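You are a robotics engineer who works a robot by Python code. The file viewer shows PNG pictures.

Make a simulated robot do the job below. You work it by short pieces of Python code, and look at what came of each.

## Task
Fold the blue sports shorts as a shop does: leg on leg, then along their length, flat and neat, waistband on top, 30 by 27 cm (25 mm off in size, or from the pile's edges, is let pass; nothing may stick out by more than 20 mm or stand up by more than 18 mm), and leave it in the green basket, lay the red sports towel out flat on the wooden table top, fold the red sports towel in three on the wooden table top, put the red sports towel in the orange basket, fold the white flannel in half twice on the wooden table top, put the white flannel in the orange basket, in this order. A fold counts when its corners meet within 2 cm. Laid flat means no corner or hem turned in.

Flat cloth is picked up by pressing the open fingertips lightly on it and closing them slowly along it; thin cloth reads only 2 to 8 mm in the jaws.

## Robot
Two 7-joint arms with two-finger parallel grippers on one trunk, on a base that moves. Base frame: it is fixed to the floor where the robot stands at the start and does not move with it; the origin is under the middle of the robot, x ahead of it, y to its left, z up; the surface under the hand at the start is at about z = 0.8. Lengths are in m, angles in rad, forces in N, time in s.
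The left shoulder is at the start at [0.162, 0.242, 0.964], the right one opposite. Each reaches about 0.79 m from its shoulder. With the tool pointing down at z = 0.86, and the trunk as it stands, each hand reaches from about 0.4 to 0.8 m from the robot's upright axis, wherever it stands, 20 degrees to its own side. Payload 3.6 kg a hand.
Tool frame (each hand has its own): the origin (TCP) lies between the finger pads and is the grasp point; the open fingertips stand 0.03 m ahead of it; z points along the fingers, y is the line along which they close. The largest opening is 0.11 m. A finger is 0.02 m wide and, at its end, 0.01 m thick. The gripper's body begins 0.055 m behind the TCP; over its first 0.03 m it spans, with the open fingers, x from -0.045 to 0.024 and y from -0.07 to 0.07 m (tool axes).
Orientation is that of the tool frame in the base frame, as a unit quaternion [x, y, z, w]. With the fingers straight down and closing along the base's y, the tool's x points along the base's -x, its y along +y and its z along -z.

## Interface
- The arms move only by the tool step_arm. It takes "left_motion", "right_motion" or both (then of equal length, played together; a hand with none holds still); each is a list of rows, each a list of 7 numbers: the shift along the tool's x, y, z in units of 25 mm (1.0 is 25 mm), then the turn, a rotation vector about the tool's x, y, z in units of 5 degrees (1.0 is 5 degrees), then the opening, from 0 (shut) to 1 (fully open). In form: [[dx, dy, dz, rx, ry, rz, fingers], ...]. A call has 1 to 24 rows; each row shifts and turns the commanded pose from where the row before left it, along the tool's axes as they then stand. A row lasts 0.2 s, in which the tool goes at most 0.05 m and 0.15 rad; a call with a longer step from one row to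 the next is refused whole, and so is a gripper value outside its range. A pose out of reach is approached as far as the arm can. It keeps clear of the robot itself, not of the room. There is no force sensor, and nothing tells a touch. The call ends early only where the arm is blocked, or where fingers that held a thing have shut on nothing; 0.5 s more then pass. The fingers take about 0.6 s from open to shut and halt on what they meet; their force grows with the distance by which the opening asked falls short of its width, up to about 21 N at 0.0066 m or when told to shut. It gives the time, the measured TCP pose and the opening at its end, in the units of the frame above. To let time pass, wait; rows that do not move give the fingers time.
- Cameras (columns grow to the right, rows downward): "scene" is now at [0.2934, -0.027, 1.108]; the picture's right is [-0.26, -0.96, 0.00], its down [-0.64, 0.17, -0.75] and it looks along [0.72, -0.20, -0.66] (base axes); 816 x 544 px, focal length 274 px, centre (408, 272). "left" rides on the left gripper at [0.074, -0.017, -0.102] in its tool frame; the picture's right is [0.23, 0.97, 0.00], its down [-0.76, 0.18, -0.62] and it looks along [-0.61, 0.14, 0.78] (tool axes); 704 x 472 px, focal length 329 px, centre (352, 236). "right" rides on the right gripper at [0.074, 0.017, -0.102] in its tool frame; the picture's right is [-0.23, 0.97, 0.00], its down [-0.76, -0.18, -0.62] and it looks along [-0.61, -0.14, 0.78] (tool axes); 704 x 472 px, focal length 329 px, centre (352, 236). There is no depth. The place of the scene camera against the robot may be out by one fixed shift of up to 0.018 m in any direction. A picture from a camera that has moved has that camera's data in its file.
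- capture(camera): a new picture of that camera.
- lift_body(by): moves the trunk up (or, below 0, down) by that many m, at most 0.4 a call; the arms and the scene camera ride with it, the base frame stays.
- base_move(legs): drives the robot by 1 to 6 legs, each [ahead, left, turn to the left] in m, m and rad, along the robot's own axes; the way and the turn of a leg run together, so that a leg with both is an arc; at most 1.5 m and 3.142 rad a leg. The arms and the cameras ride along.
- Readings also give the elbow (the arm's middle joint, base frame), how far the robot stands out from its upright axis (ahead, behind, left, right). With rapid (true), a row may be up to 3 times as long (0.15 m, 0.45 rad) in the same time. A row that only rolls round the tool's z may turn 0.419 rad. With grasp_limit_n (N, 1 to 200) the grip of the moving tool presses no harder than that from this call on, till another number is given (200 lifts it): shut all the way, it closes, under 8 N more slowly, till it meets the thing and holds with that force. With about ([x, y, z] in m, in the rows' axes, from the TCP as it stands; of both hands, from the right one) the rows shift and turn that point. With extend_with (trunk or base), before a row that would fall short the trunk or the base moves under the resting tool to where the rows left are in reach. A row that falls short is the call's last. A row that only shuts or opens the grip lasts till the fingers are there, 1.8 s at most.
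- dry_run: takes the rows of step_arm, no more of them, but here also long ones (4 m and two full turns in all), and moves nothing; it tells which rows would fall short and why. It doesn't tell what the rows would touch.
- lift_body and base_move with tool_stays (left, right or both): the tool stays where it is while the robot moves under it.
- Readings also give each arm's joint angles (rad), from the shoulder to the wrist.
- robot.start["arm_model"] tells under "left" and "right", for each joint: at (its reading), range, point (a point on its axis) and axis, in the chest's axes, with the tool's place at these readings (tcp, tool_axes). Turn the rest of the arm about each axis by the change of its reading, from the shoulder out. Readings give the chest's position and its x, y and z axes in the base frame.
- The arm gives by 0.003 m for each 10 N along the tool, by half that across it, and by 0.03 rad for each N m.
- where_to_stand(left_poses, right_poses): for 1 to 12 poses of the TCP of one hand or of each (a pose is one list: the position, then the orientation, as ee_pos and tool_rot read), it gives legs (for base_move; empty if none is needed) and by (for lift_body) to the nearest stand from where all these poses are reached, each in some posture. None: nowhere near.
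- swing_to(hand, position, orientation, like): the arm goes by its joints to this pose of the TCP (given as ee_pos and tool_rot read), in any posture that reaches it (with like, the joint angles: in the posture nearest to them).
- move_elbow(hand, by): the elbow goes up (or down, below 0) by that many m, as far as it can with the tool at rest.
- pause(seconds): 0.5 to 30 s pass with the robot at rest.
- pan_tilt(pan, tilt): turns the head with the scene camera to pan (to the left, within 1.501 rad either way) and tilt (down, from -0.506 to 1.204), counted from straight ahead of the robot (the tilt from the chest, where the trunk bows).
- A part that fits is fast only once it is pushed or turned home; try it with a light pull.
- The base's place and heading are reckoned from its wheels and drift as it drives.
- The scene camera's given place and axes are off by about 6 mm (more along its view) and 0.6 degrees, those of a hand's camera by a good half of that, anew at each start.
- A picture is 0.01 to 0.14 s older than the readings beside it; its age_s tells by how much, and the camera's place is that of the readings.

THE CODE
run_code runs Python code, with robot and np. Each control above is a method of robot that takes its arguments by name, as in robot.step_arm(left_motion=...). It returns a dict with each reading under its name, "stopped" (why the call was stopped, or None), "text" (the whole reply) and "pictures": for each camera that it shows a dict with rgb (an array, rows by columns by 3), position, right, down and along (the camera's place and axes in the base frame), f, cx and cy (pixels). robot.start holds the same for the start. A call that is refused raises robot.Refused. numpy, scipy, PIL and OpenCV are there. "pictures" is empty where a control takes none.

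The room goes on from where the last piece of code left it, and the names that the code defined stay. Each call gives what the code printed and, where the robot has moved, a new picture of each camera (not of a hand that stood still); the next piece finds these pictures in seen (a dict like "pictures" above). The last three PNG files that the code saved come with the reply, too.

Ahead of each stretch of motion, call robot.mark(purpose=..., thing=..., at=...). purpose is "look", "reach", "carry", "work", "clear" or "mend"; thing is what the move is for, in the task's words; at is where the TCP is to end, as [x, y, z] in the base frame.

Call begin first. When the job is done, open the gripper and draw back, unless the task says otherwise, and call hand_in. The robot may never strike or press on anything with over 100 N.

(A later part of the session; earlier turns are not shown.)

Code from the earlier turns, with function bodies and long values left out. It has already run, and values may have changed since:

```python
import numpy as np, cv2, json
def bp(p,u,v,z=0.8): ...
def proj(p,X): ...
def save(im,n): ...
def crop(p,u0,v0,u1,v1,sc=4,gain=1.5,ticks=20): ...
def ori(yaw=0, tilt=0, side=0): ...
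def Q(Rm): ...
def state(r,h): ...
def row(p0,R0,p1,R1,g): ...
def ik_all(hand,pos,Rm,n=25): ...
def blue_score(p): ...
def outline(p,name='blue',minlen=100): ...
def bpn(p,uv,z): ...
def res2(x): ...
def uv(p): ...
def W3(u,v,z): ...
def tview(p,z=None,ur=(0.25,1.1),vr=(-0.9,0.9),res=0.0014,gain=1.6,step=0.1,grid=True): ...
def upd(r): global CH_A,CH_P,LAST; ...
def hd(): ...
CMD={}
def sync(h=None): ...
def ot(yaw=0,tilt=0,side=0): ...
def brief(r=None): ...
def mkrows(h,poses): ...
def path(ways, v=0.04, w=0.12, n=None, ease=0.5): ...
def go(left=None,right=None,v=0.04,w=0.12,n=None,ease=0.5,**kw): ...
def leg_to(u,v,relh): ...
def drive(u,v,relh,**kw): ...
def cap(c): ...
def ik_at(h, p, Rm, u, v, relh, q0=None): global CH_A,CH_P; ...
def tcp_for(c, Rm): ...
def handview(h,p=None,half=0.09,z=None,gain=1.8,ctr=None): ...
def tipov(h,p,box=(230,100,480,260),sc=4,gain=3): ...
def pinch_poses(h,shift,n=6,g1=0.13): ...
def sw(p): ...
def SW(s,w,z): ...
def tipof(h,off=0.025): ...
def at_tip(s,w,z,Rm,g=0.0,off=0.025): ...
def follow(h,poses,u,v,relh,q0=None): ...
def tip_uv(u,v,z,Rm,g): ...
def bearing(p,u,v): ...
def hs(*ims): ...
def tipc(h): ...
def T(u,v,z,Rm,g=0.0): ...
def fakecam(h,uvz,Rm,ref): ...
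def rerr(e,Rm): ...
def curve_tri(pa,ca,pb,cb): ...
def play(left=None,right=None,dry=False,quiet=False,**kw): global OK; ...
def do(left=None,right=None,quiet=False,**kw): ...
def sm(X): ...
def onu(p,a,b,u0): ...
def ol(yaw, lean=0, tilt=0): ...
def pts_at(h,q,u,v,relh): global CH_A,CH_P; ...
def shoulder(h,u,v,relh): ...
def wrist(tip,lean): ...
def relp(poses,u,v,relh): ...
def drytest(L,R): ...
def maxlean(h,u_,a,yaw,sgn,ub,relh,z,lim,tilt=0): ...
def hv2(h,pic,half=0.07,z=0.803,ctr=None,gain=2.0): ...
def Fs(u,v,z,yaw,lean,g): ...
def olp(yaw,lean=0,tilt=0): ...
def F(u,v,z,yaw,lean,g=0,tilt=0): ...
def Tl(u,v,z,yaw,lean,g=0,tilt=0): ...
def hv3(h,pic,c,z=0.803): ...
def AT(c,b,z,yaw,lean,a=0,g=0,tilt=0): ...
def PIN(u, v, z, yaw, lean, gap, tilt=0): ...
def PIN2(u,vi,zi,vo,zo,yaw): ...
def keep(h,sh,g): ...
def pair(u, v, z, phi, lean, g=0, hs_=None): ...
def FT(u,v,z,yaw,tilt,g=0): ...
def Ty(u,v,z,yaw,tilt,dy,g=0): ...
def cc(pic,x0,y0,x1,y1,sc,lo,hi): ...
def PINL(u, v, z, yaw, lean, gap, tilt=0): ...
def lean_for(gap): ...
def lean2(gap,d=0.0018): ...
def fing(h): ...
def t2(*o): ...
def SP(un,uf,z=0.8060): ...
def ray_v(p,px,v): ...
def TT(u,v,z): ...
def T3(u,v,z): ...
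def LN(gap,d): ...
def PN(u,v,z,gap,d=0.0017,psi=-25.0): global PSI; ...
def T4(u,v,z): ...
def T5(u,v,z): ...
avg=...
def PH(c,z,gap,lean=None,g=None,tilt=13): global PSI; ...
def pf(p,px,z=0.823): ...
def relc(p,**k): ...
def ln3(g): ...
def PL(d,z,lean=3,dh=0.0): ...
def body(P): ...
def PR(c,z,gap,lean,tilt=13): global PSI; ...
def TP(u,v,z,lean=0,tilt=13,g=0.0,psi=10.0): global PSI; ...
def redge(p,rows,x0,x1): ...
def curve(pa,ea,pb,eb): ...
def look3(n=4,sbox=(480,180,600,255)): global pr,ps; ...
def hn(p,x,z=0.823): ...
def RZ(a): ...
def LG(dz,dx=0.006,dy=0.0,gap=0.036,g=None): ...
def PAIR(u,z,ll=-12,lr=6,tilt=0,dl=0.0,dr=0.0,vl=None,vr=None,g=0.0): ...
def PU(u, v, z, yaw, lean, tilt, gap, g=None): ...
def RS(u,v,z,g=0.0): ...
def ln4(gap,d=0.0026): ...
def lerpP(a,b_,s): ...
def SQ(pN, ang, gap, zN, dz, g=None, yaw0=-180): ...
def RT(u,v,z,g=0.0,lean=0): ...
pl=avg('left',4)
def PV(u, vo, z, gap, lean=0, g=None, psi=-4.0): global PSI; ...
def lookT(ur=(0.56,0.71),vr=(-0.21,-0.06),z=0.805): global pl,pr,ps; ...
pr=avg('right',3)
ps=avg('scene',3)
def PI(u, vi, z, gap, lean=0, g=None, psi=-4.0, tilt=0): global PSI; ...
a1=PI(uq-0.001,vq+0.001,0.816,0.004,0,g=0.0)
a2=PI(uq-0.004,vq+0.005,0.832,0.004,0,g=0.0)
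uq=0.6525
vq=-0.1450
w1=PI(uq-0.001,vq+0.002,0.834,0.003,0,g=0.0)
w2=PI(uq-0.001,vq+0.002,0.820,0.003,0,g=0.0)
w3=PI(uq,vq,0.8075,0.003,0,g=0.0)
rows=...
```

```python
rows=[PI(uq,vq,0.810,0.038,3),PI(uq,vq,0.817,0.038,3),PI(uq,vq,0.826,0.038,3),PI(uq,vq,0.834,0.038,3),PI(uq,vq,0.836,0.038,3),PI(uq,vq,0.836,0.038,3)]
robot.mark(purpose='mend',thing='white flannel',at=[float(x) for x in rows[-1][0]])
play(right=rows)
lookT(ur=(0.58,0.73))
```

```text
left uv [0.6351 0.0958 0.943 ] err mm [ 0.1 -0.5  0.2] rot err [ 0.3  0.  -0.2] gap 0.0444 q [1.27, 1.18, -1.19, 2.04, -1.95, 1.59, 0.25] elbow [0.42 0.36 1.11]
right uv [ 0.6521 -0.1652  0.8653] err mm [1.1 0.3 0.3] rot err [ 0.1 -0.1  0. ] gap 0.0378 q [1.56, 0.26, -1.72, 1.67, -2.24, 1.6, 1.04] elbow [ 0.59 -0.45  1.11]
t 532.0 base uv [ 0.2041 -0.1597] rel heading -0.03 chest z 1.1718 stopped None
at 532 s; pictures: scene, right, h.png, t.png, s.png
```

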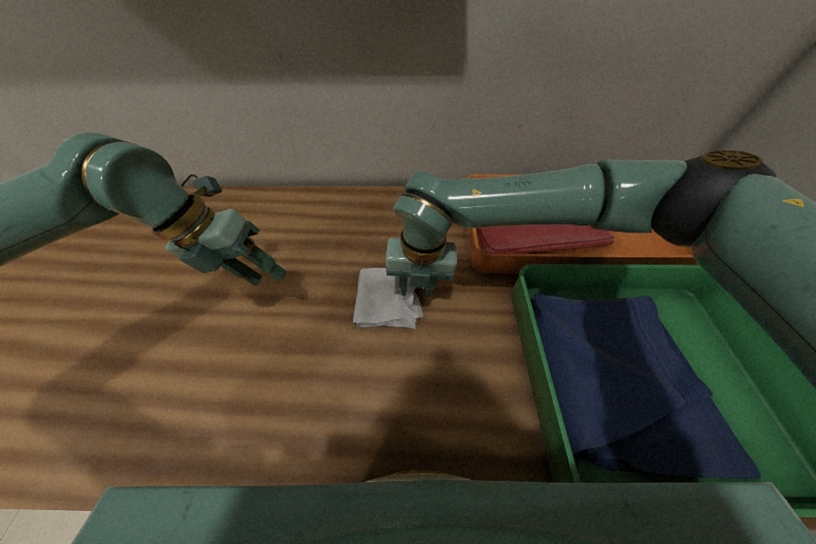

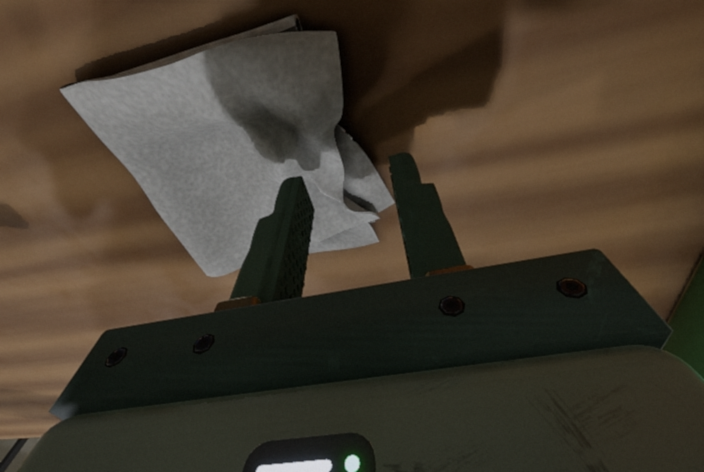

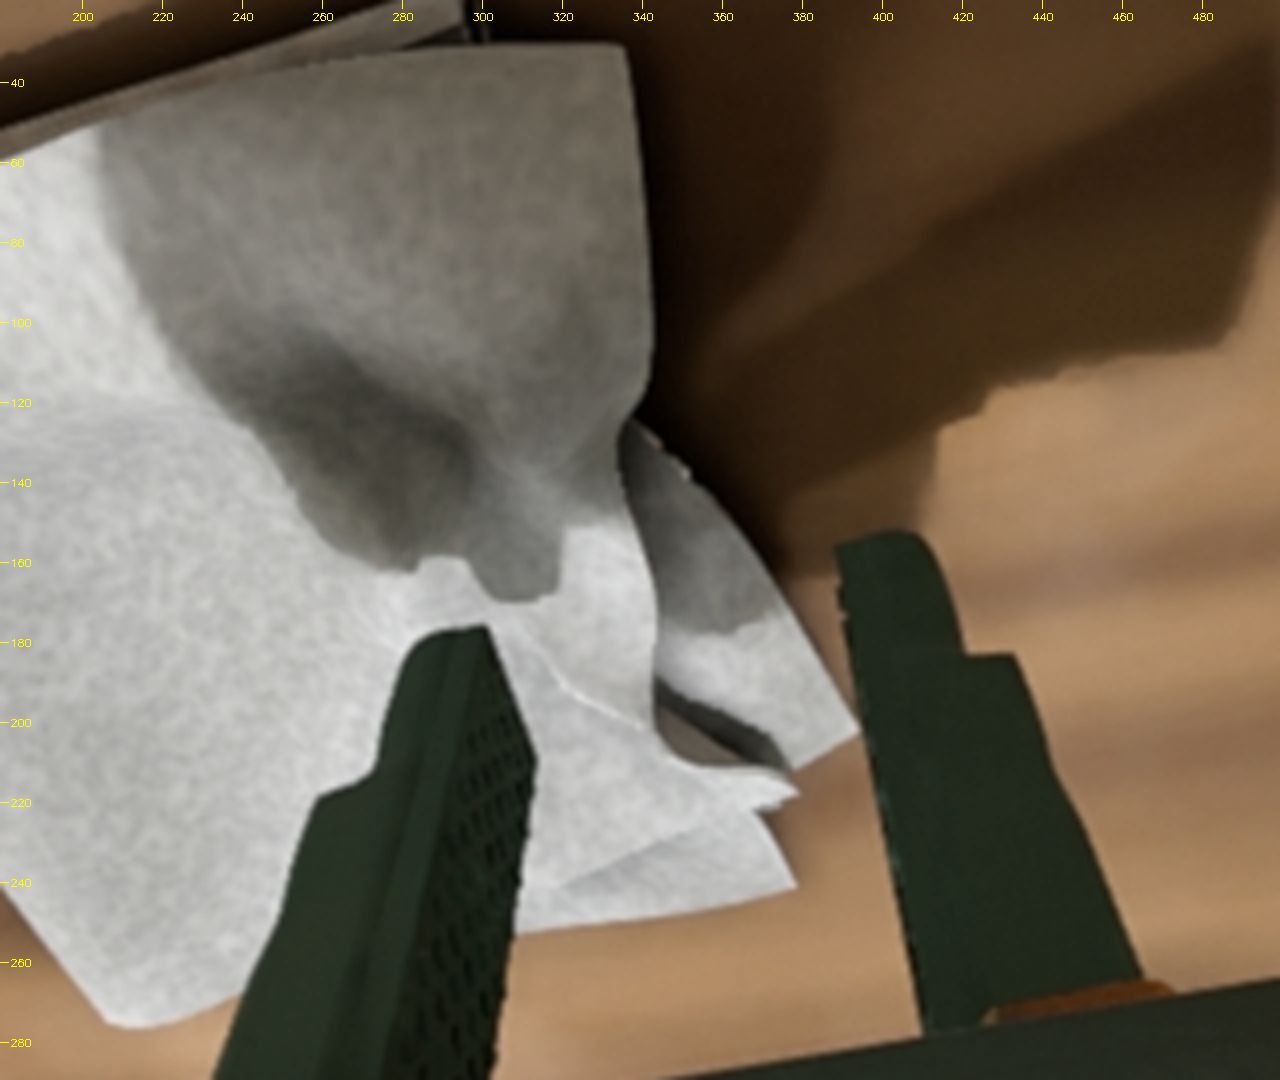

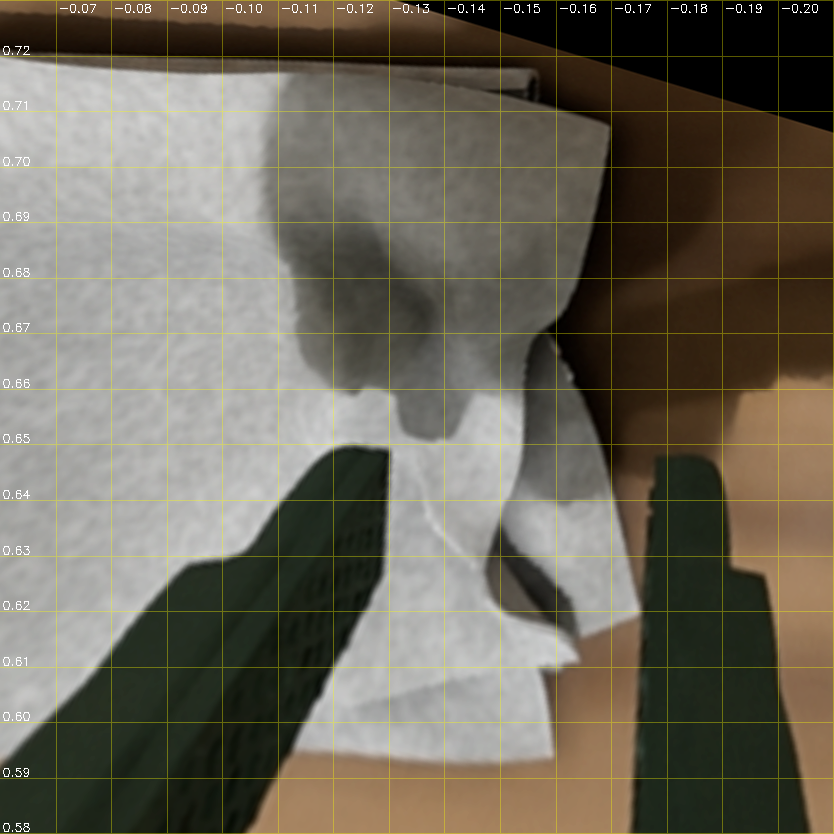

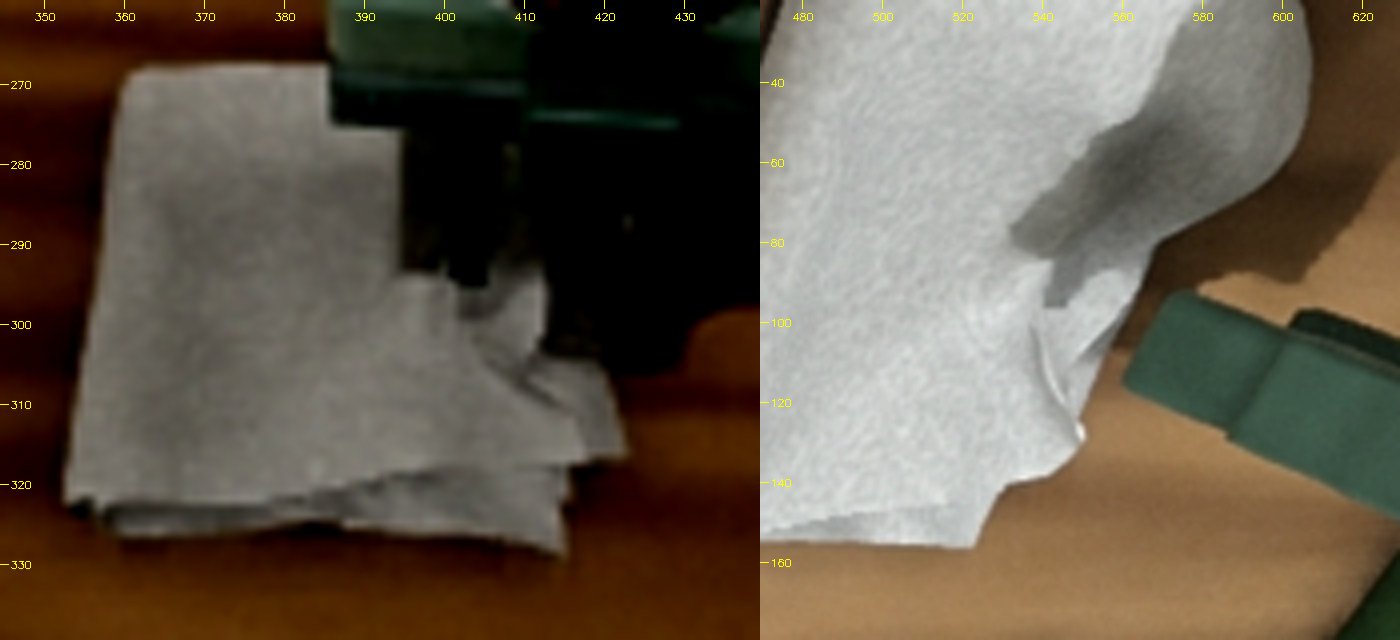

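```python
pr_a,ps_a,pl_a=pr,ps,pl
save(cc(ps,385,285,440,340,18,10,200),'s.png')
save(cc(pl,500,40,600,165,8,60,230),'l.png')
save(cc(pr,290,90,410,255,6,0,200),'r.png')
print('third',t2((ps,422.7,316.6),(pr,394,202)))
print('second',t2((ps,415,329),(pr,378.5,241)),t2((ps,415,329),(pl,523,156)),t2((pr,378.5,241),(pl,523,156)))
print('top',t2((pr,379,218),(pl,550,128)),t2((pr,379,218),(pl,545,134)))
```

```text
third (array([ 0.6152, -0.1747,  0.7976]), [array([-0.4, -0. ]), array([ 1.5, -0.1])])
second (array([ 0.5886, -0.1586,  0.7979]), [array([-0.4, -0.1]), array([ 1.3, -0.1])]) (array([ 0.5875, -0.1604,  0.8038]), [array([ 0.5, -0.8]), array([-1.7,  1. ])]) (array([ 0.5914, -0.1592,  0.8045]), [array([1.2, 3.3]), array([-0.3, -2. ])])
top (array([ 0.6216, -0.1656,  0.8158]), [array([-1.3, -3.4]), array([0.3, 2.1])]) (array([ 0.6166, -0.1652,  0.8127]), [array([0.2, 0.5]), array([-0. , -0.3])])
at 532 s; pictures: s.png, l.png, r.png
```

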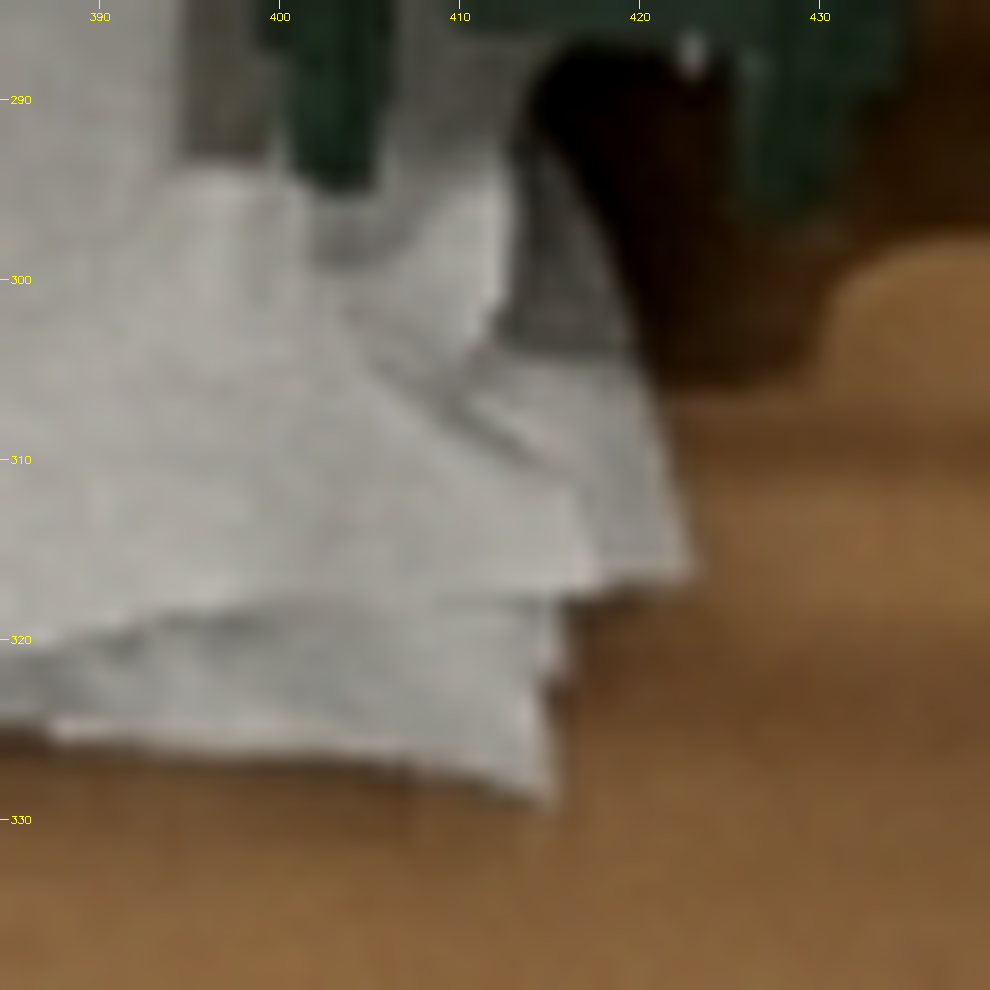

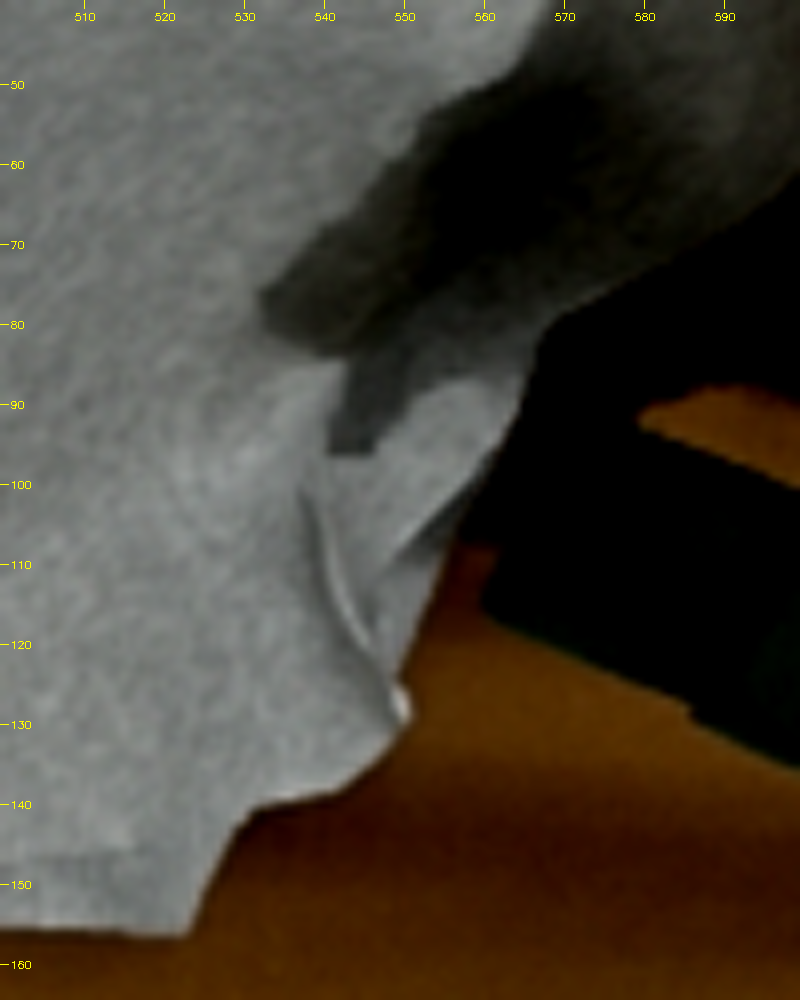

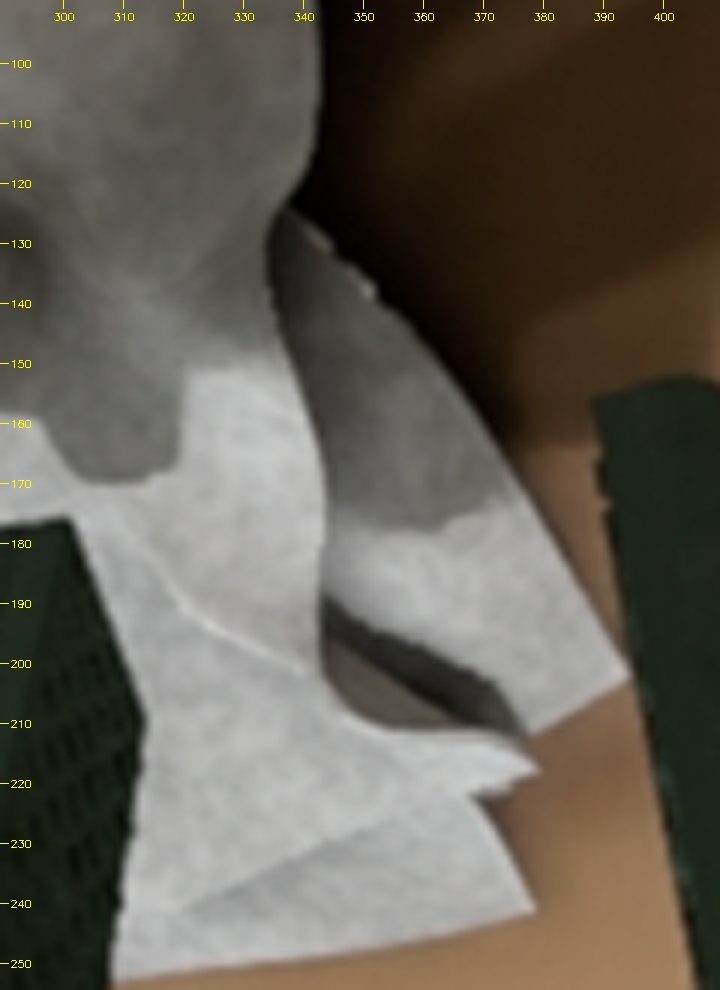

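```python
h1=Tl(0.660,-0.168,0.848,-225,0,0.45); h2=Tl(0.665,-0.168,0.846,-262,0,0.55)
go(right=[h1,h2],v=0.02,w=0.2,dry=True); print(OK)
print(np.round([uv(h2[1][:,i]) for i in range(3)],2))
```

```text
True
[[ 0.14 -0.99  0.  ]
 [-0.99 -0.14  0.  ]
 [ 0.    0.   -1.  ]]
at 532 s; pictures: scene
```

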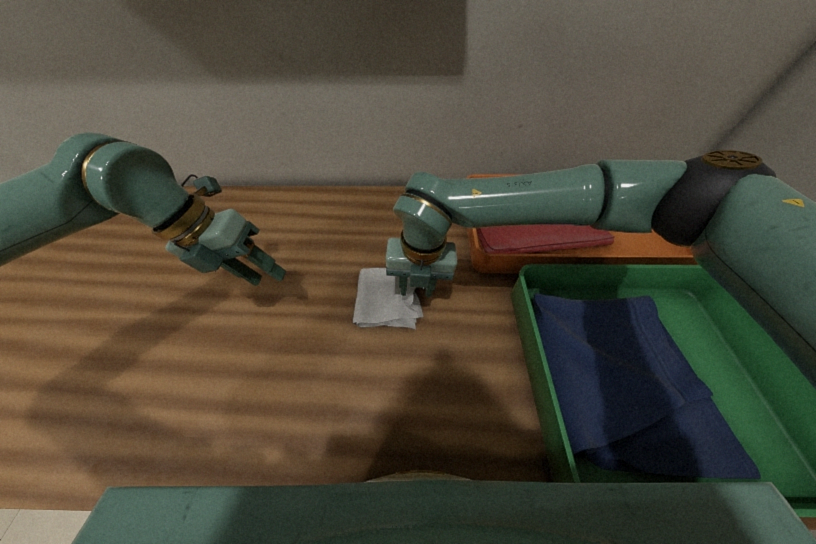

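```python
robot.mark(purpose='mend',thing='white flannel',at=[float(x) for x in h2[0]])
do(right=[h1,h2],v=0.02,w=0.14)
pr=avg('right',5); ps=avg('scene',8); pl=avg('left',4)
save(crop(pr,180,0,520,260,sc=4,gain=1.6),'h.png')
save(tview(pr,0.803,(0.58,0.74),(-0.21,-0.06),res=0.00018,step=0.01,gain=1.5),'t.png')
```

```text
left uv [0.6351 0.0958 0.943 ] err mm [ 0.1 -0.5  0.2] rot err [ 0.3  0.  -0.2] gap 0.0444 q [1.27, 1.18, -1.19, 2.04, -1.95, 1.59, 0.25] elbow [0.42 0.36 1.11]
right uv [ 0.6651 -0.1674  0.876 ] err mm [0.1 0.6 0. ] rot err [-0.  -0.2  0.1] gap 0.0608 q [1.45, 0.23, -1.55, 1.61, -2.44, 1.86, 2.22] elbow [ 0.58 -0.44  1.08]
t 535.0 base uv [ 0.2041 -0.1597] rel heading -0.03 chest z 1.1718 stopped None
at 535 s; pictures: scene, right, h.png, t.png
```

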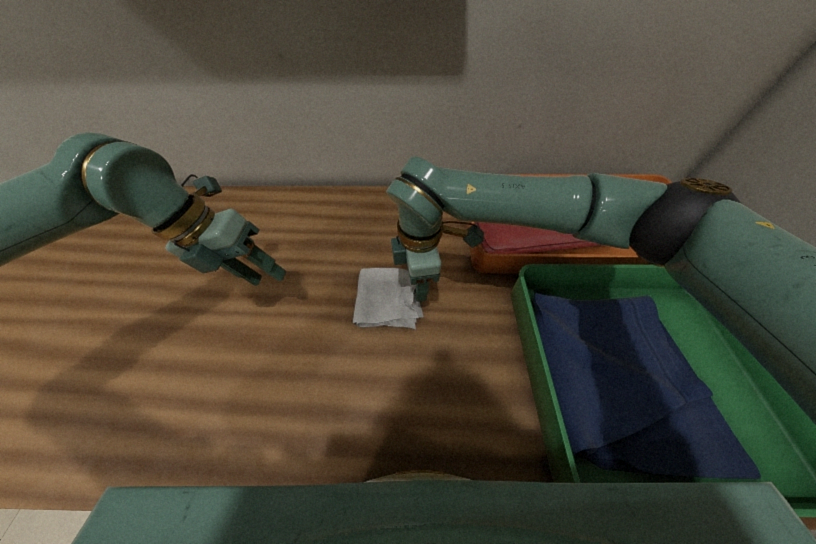

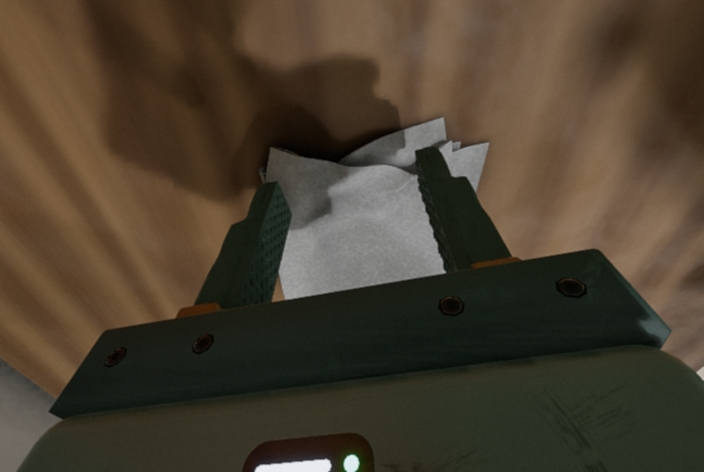

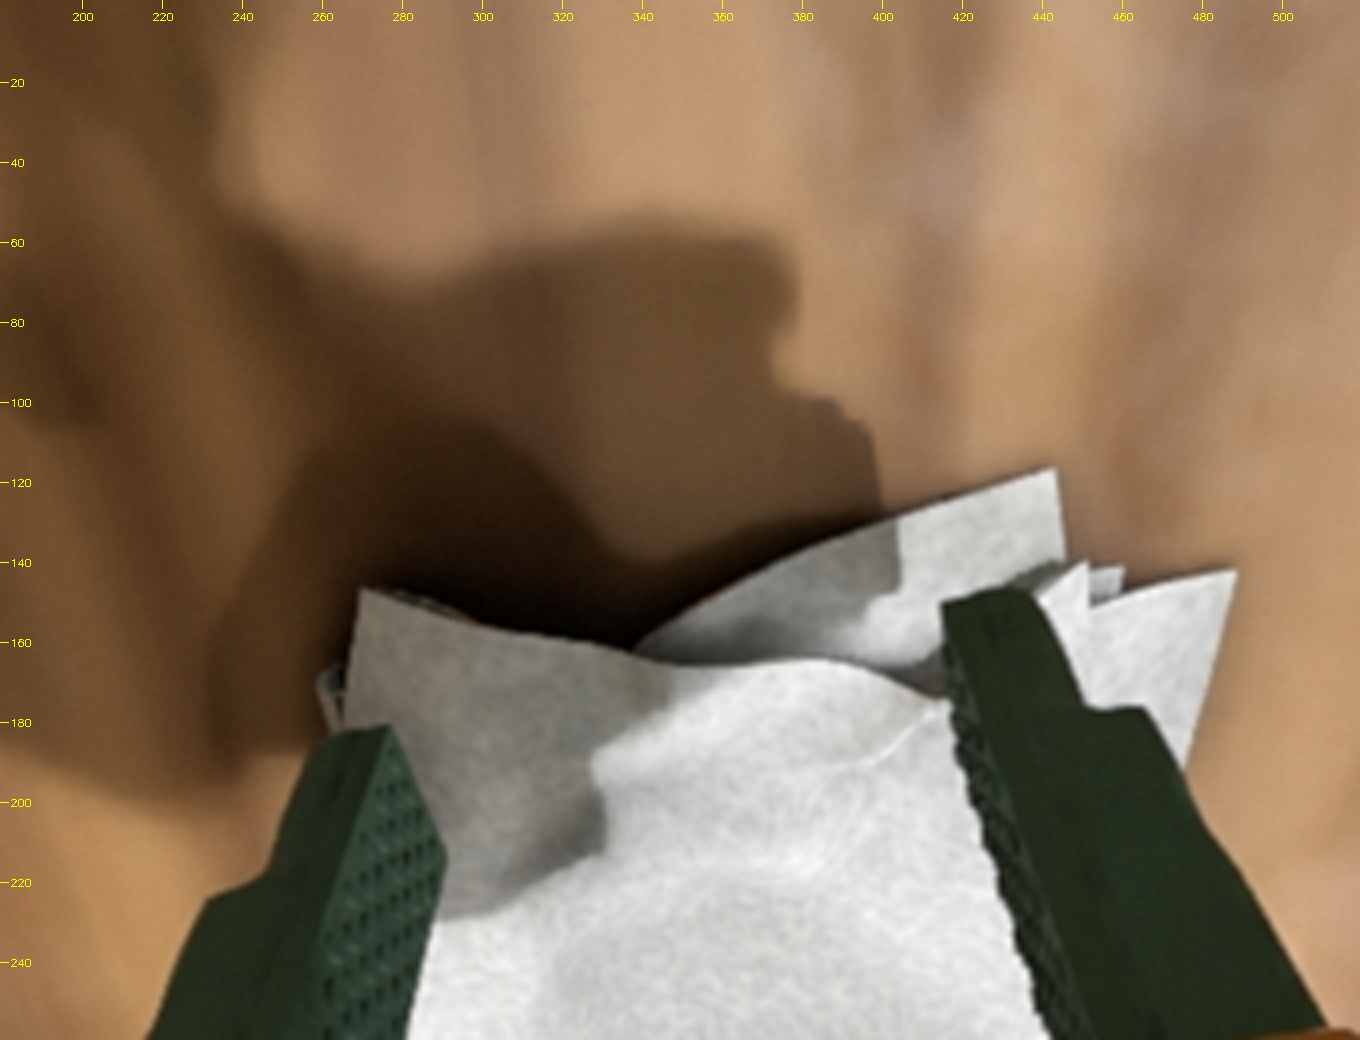

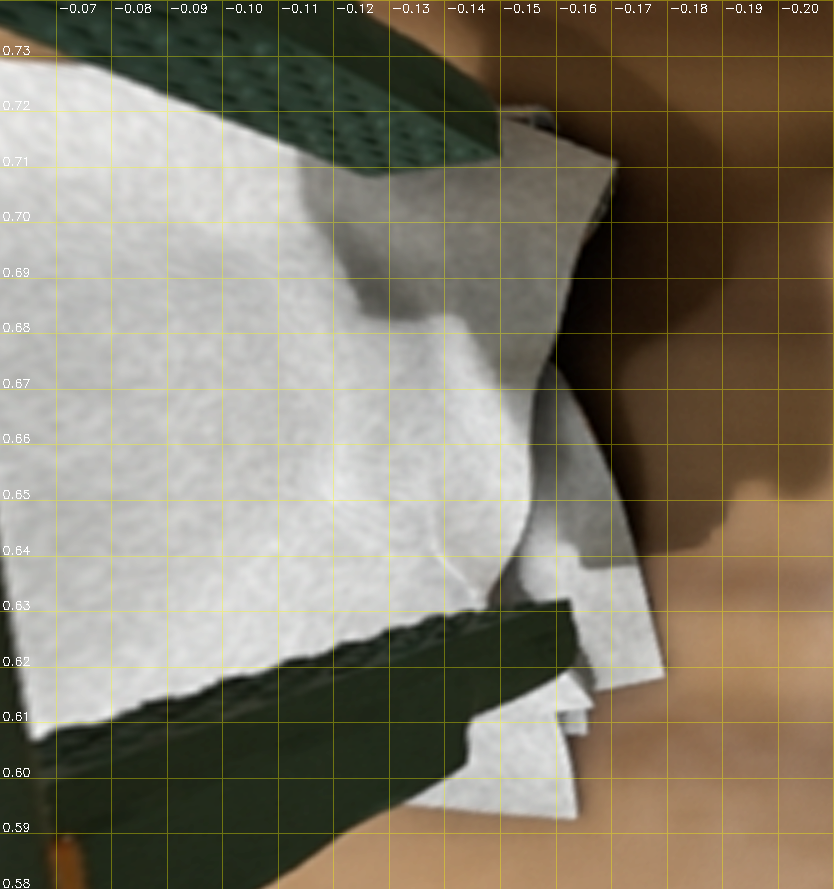

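```python
for n,a_,b_ in (('tube',(335.5,31),(269.5,146.5)),('third',(394,202),(443,116.5)),('top',(379,218),(451,140)),('second',(378.5,241),(488.5,142)),('lowtube',(295,15),(259,170))):
    print(n,t2((pr_a,)+a_,(pr,)+b_))
save(cc(pr,245,120,400,200,9,0,110),'h.png')
save(cc(ps,385,255,440,340,12,10,200),'s.png')
save(crop(pl,400,0,704,200,sc=4,gain=1.3),'l.png')
```

```text
tube (array([ 0.7089, -0.1717,  0.8076]), [array([ 3. , -4.4]), array([2.5, 3. ])])
third (array([ 0.6158, -0.1754,  0.7959]), [array([ 2.3, -2.7]), array([1.9, 3.4])])
top (array([ 0.6124, -0.1654,  0.8041]), [array([ 2.3, -2.7]), array([1.8, 3.4])])
second (array([ 0.5895, -0.1593,  0.7968]), [array([ 2. , -2.4]), array([1.7, 3.2])])
lowtube (array([ 0.7186, -0.1579,  0.8063]), [array([ 3. , -4.8]), array([2.5, 2.9])])
at 535 s; pictures: h.png, s.png, l.png
```

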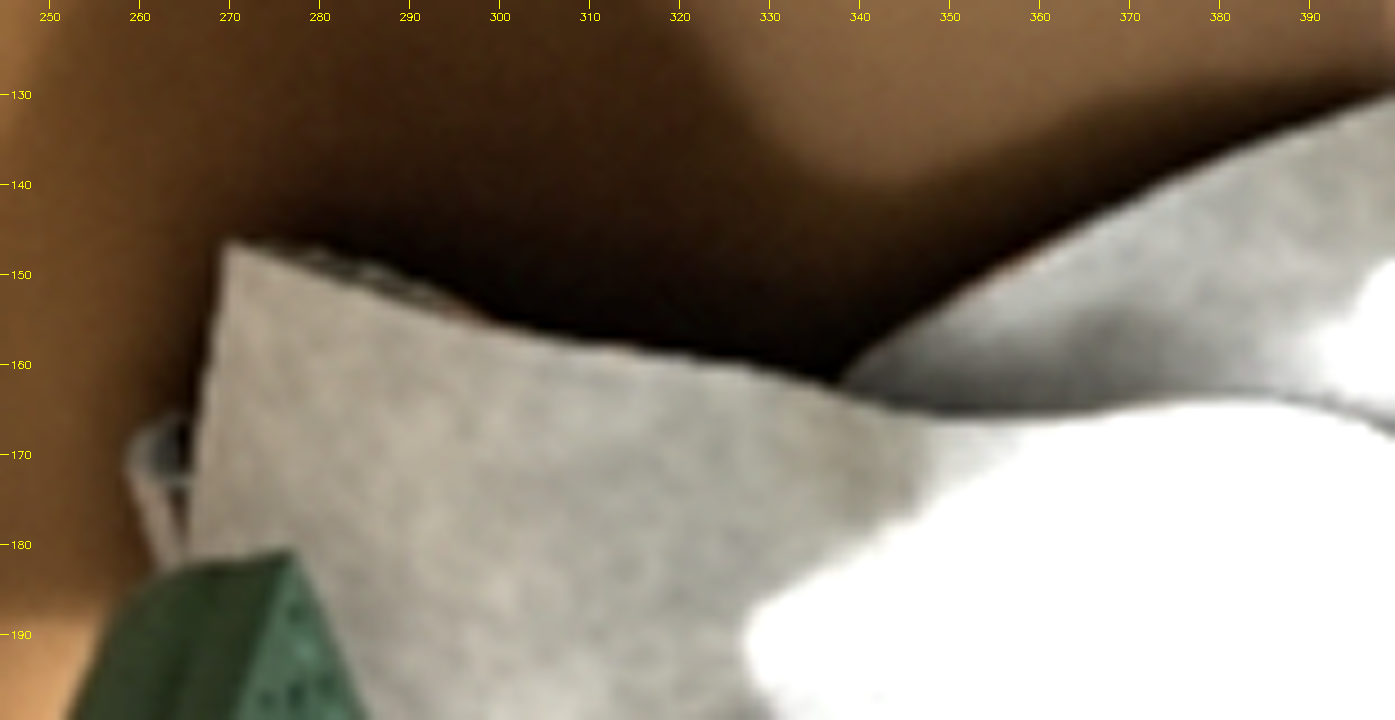

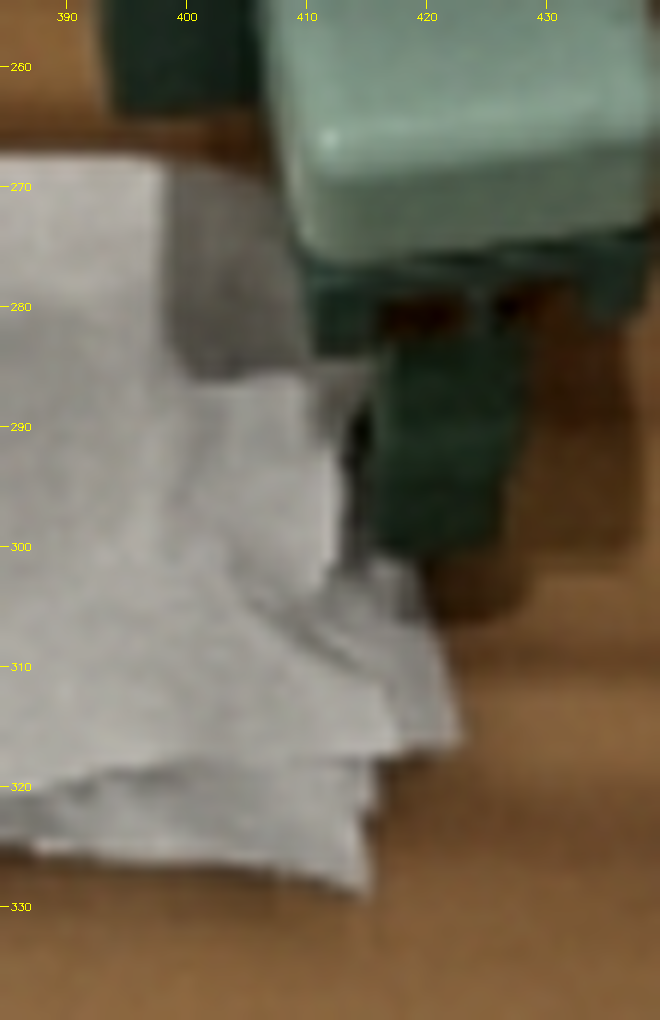

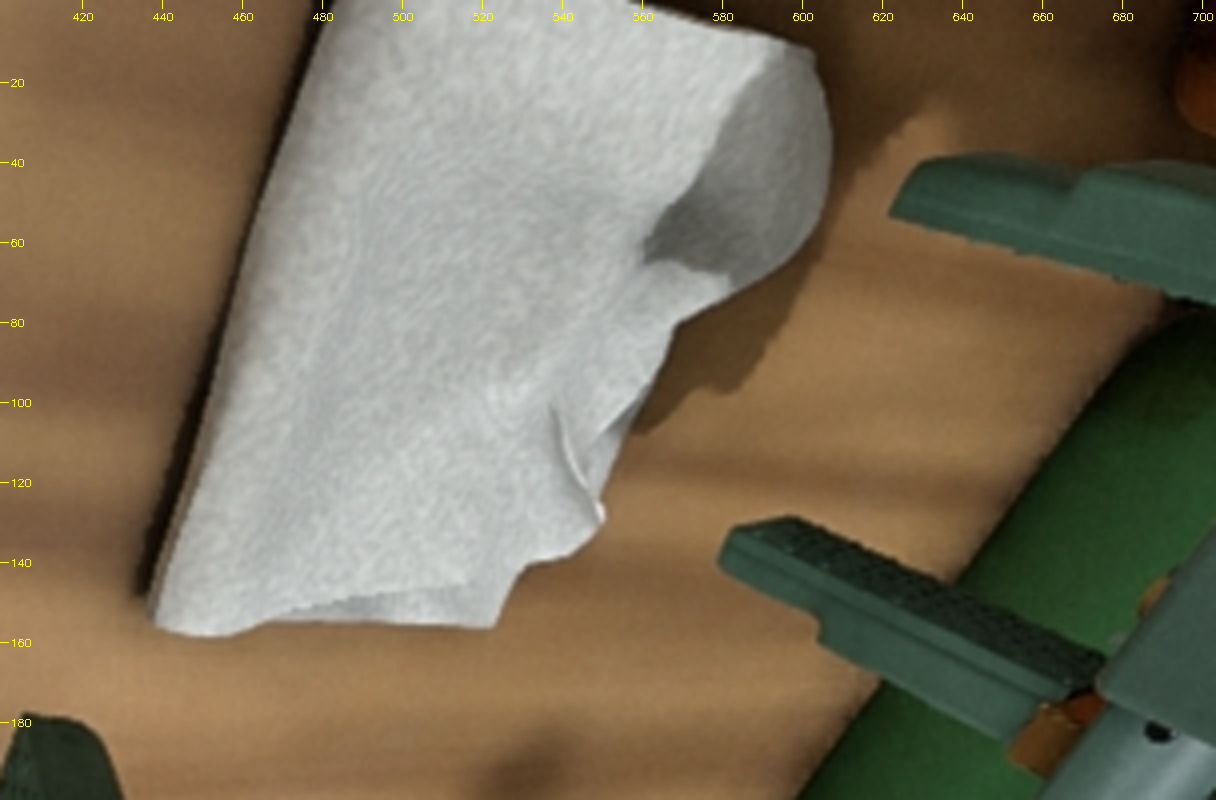

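```python
P_,R_=CMD['right']
for sg in (1,-1):
    for x in (0.010,0.008,-0.010):
        X=P_+R_@np.array([x,sg*0.0304,0.03]); print(sg,x,uv(X).round(4),np.round(proj(pr,X),1))
print(uv(bp(pr,277,181,0.846)).round(4),uv(bp(pr,414.5,150.5,0.846)).round(4),uv(bp(pr,291,214,0.846)).round(4))
for z in (0.801,0.803): print(z,[uv(bp(pr,x,y,z)).round(4)[:2] for x,y in ((443,116.5),(402,128.5),(460,141),(488.5,142))], uv(bp(ps,422.7,316.6,z)).round(4))
```

```text
1 0.01 [ 0.6363 -0.1821  0.846 ] [421.5 150.6]
1 0.008 [ 0.636  -0.1802  0.846 ] [422.  155.1]
1 -0.01 [ 0.6335 -0.1623  0.846 ] [425.9 191.8]
-1 0.01 [ 0.6965 -0.1737  0.846 ] [281.5 179.8]
-1 0.008 [ 0.6962 -0.1717  0.846 ] [283.1 183.7]
-1 -0.01 [ 0.6937 -0.1539  0.846 ] [296.5 216.4]
[ 0.6986 -0.1732  0.846 ] [ 0.6391 -0.1824  0.846 ] [ 0.6961 -0.1554  0.846 ]
0.801 [array([ 0.6182, -0.1792]), array([ 0.6393, -0.1747]), array([ 0.6079, -0.1651]), array([ 0.5924, -0.1632])] [ 0.6134 -0.1754  0.801 ]
0.803 [array([ 0.6186, -0.1799]), array([ 0.6395, -0.1754]), array([ 0.6085, -0.166 ]), array([ 0.5932, -0.1641])] [ 0.6125 -0.1753  0.803 ]
at 535 s; pictures: none, as the robot has not moved
```

```python
pB=(0.696,-0.167)
S=lambda gap,z,ang=188.5,dz=-0.0024: SQ(pB,ang,gap,z,dz)
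robot.mark(purpose='mend',thing='white flannel',at=[float(x) for x in S(0.064,0.8025)[0]])
do(right=[S(0.064,0.835),S(0.064,0.812),S(0.064,0.8025)],v=0.008)
def lookY(z=0.803):
    global pr,ps,pl
    pr=avg('right',5); ps=avg('scene',8); pl=avg('left',4)
    save(crop(pr,200,60,560,280,sc=4,gain=1.6),'h.png')
    save(tview(pr,z,(0.57,0.74),(-0.21,-0.06),res=0.00018,step=0.01,gain=1.5),'t.png')
    save(np.hstack([cc(ps,345,260,440,340,8,60,220),crop(pl,470,10,630,170,sc=4,gain=1.4)]),'s.png')
lookY()
```

```text
left uv [0.6348 0.096  0.9431] err mm [-0.2 -0.2  0.3] rot err [ 0.2 -0.2  0. ] gap 0.0444 q [1.27, 1.18, -1.19, 2.04, -1.95, 1.59, 0.25] elbow [0.42 0.36 1.11]
right uv [ 0.6644 -0.1713  0.833 ] err mm [1.  0.6 1.6] rot err [ 0.2 -0.3  0.2] gap 0.064 q [1.37, 0.24, -1.58, 1.59, -2.51, 1.77, 2.24] elbow [ 0.57 -0.45  1.06]
t 536.8 base uv [ 0.2041 -0.1597] rel heading -0.03 chest z 1.1719 stopped None
at 537 s; pictures: scene, right, h.png, t.png, s.png
```

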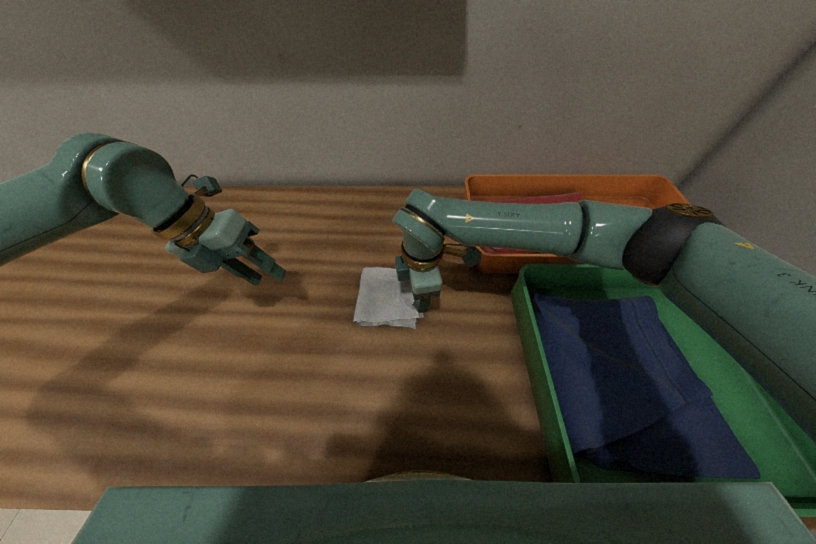

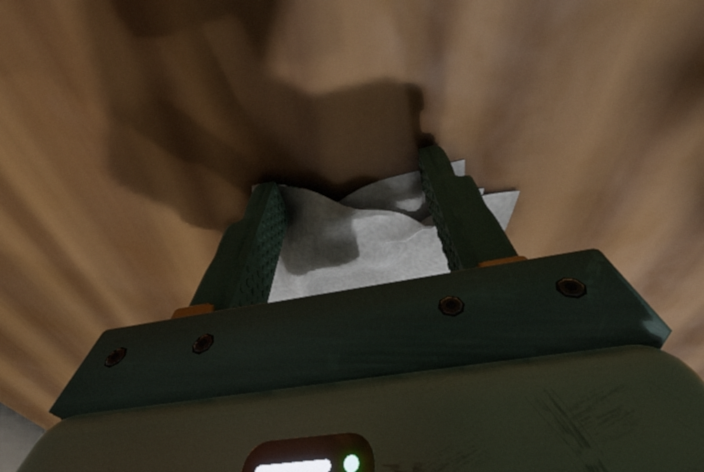

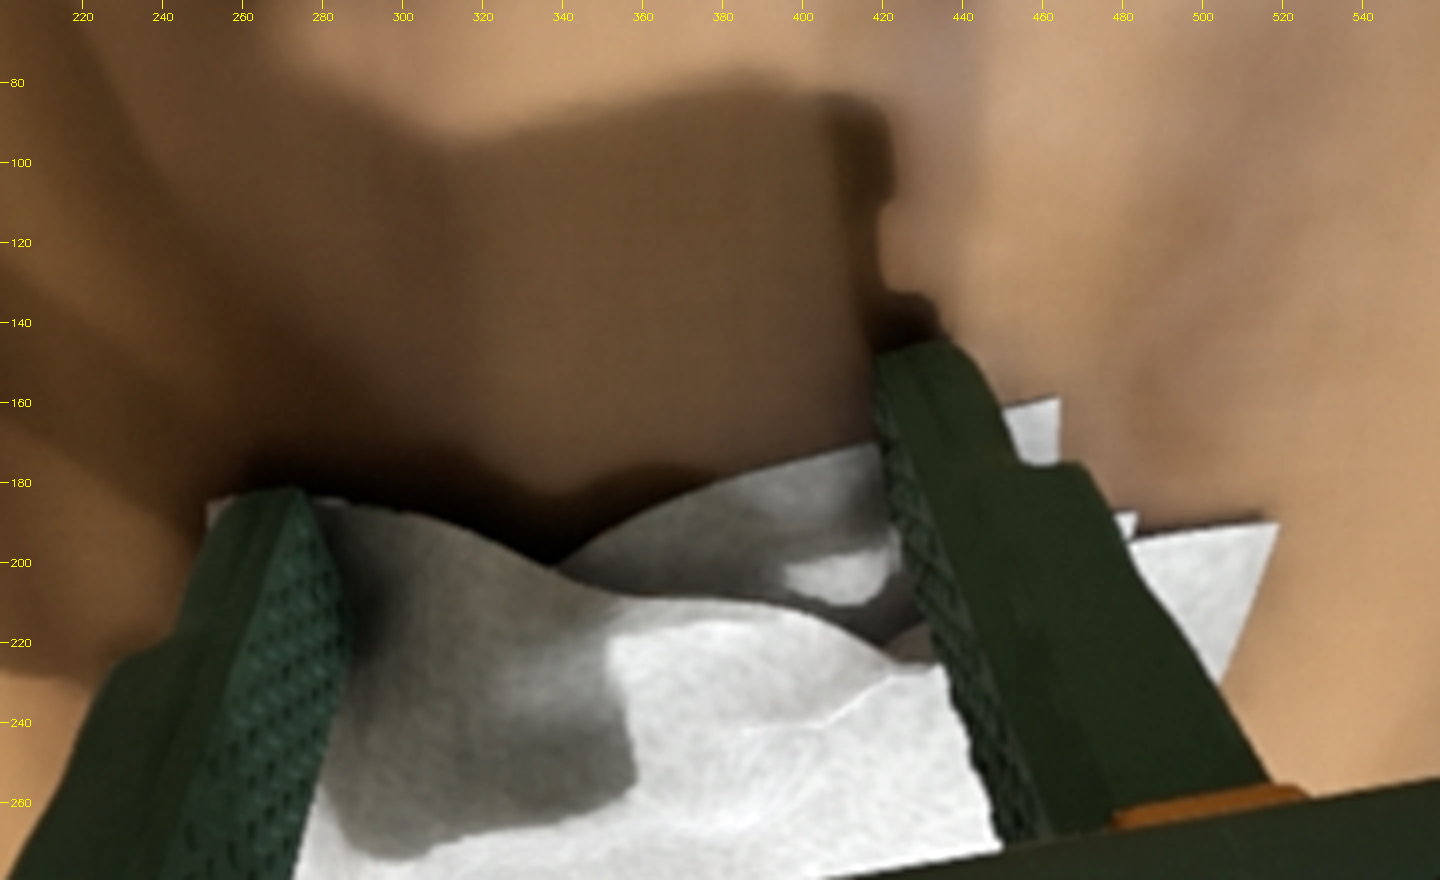

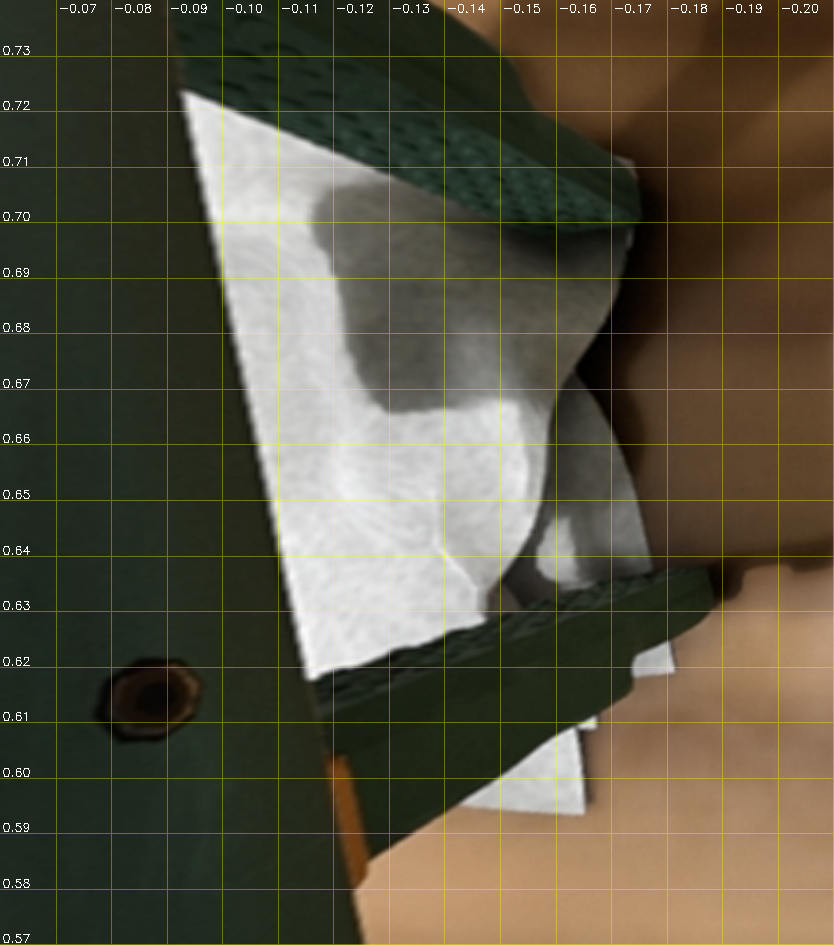

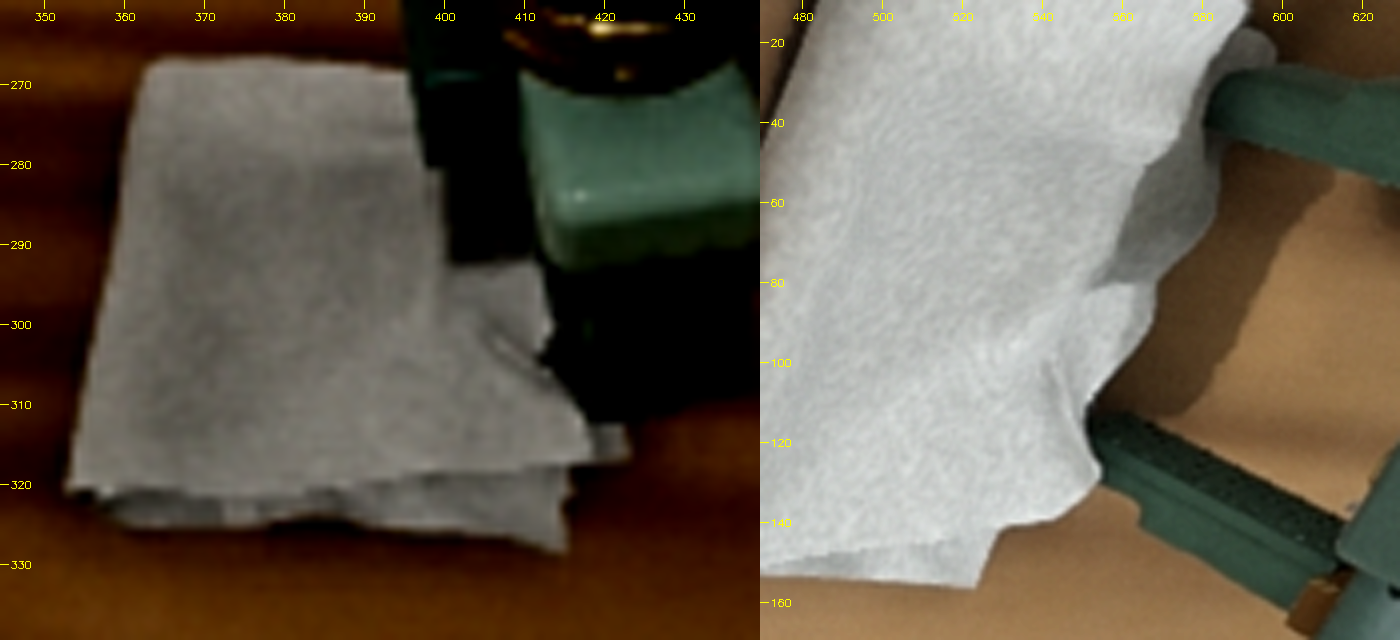

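```python
rows=[S(g_,0.8022,a_,-0.0026) for g_,a_ in ((0.0676,188.2),(0.0712,187.8),(0.0748,187.4),(0.0784,187.0),(0.082,186.6),(0.082,186.6))]
robot.mark(purpose='mend',thing='white flannel',at=[float(x) for x in rows[-1][0]])
play(right=rows)
lookY()
```

```text
left uv [0.635  0.0957 0.943 ] err mm [-0.  -0.5  0.2] rot err [ 0.3  0.  -0.2] gap 0.0444 q [1.27, 1.18, -1.19, 2.04, -1.95, 1.59, 0.25] elbow [0.42 0.36 1.11]
right uv [ 0.6562 -0.1713  0.8331] err mm [1.8 0.5 2.1] rot err [ 0.2 -0.4 -0.1] gap 0.082 q [1.36, 0.25, -1.58, 1.62, -2.52, 1.78, 2.3] elbow [ 0.57 -0.45  1.06]
t 538.1 base uv [ 0.2041 -0.1597] rel heading -0.03 chest z 1.1718 stopped None
at 538 s; pictures: scene, right, h.png, t.png, s.png
```

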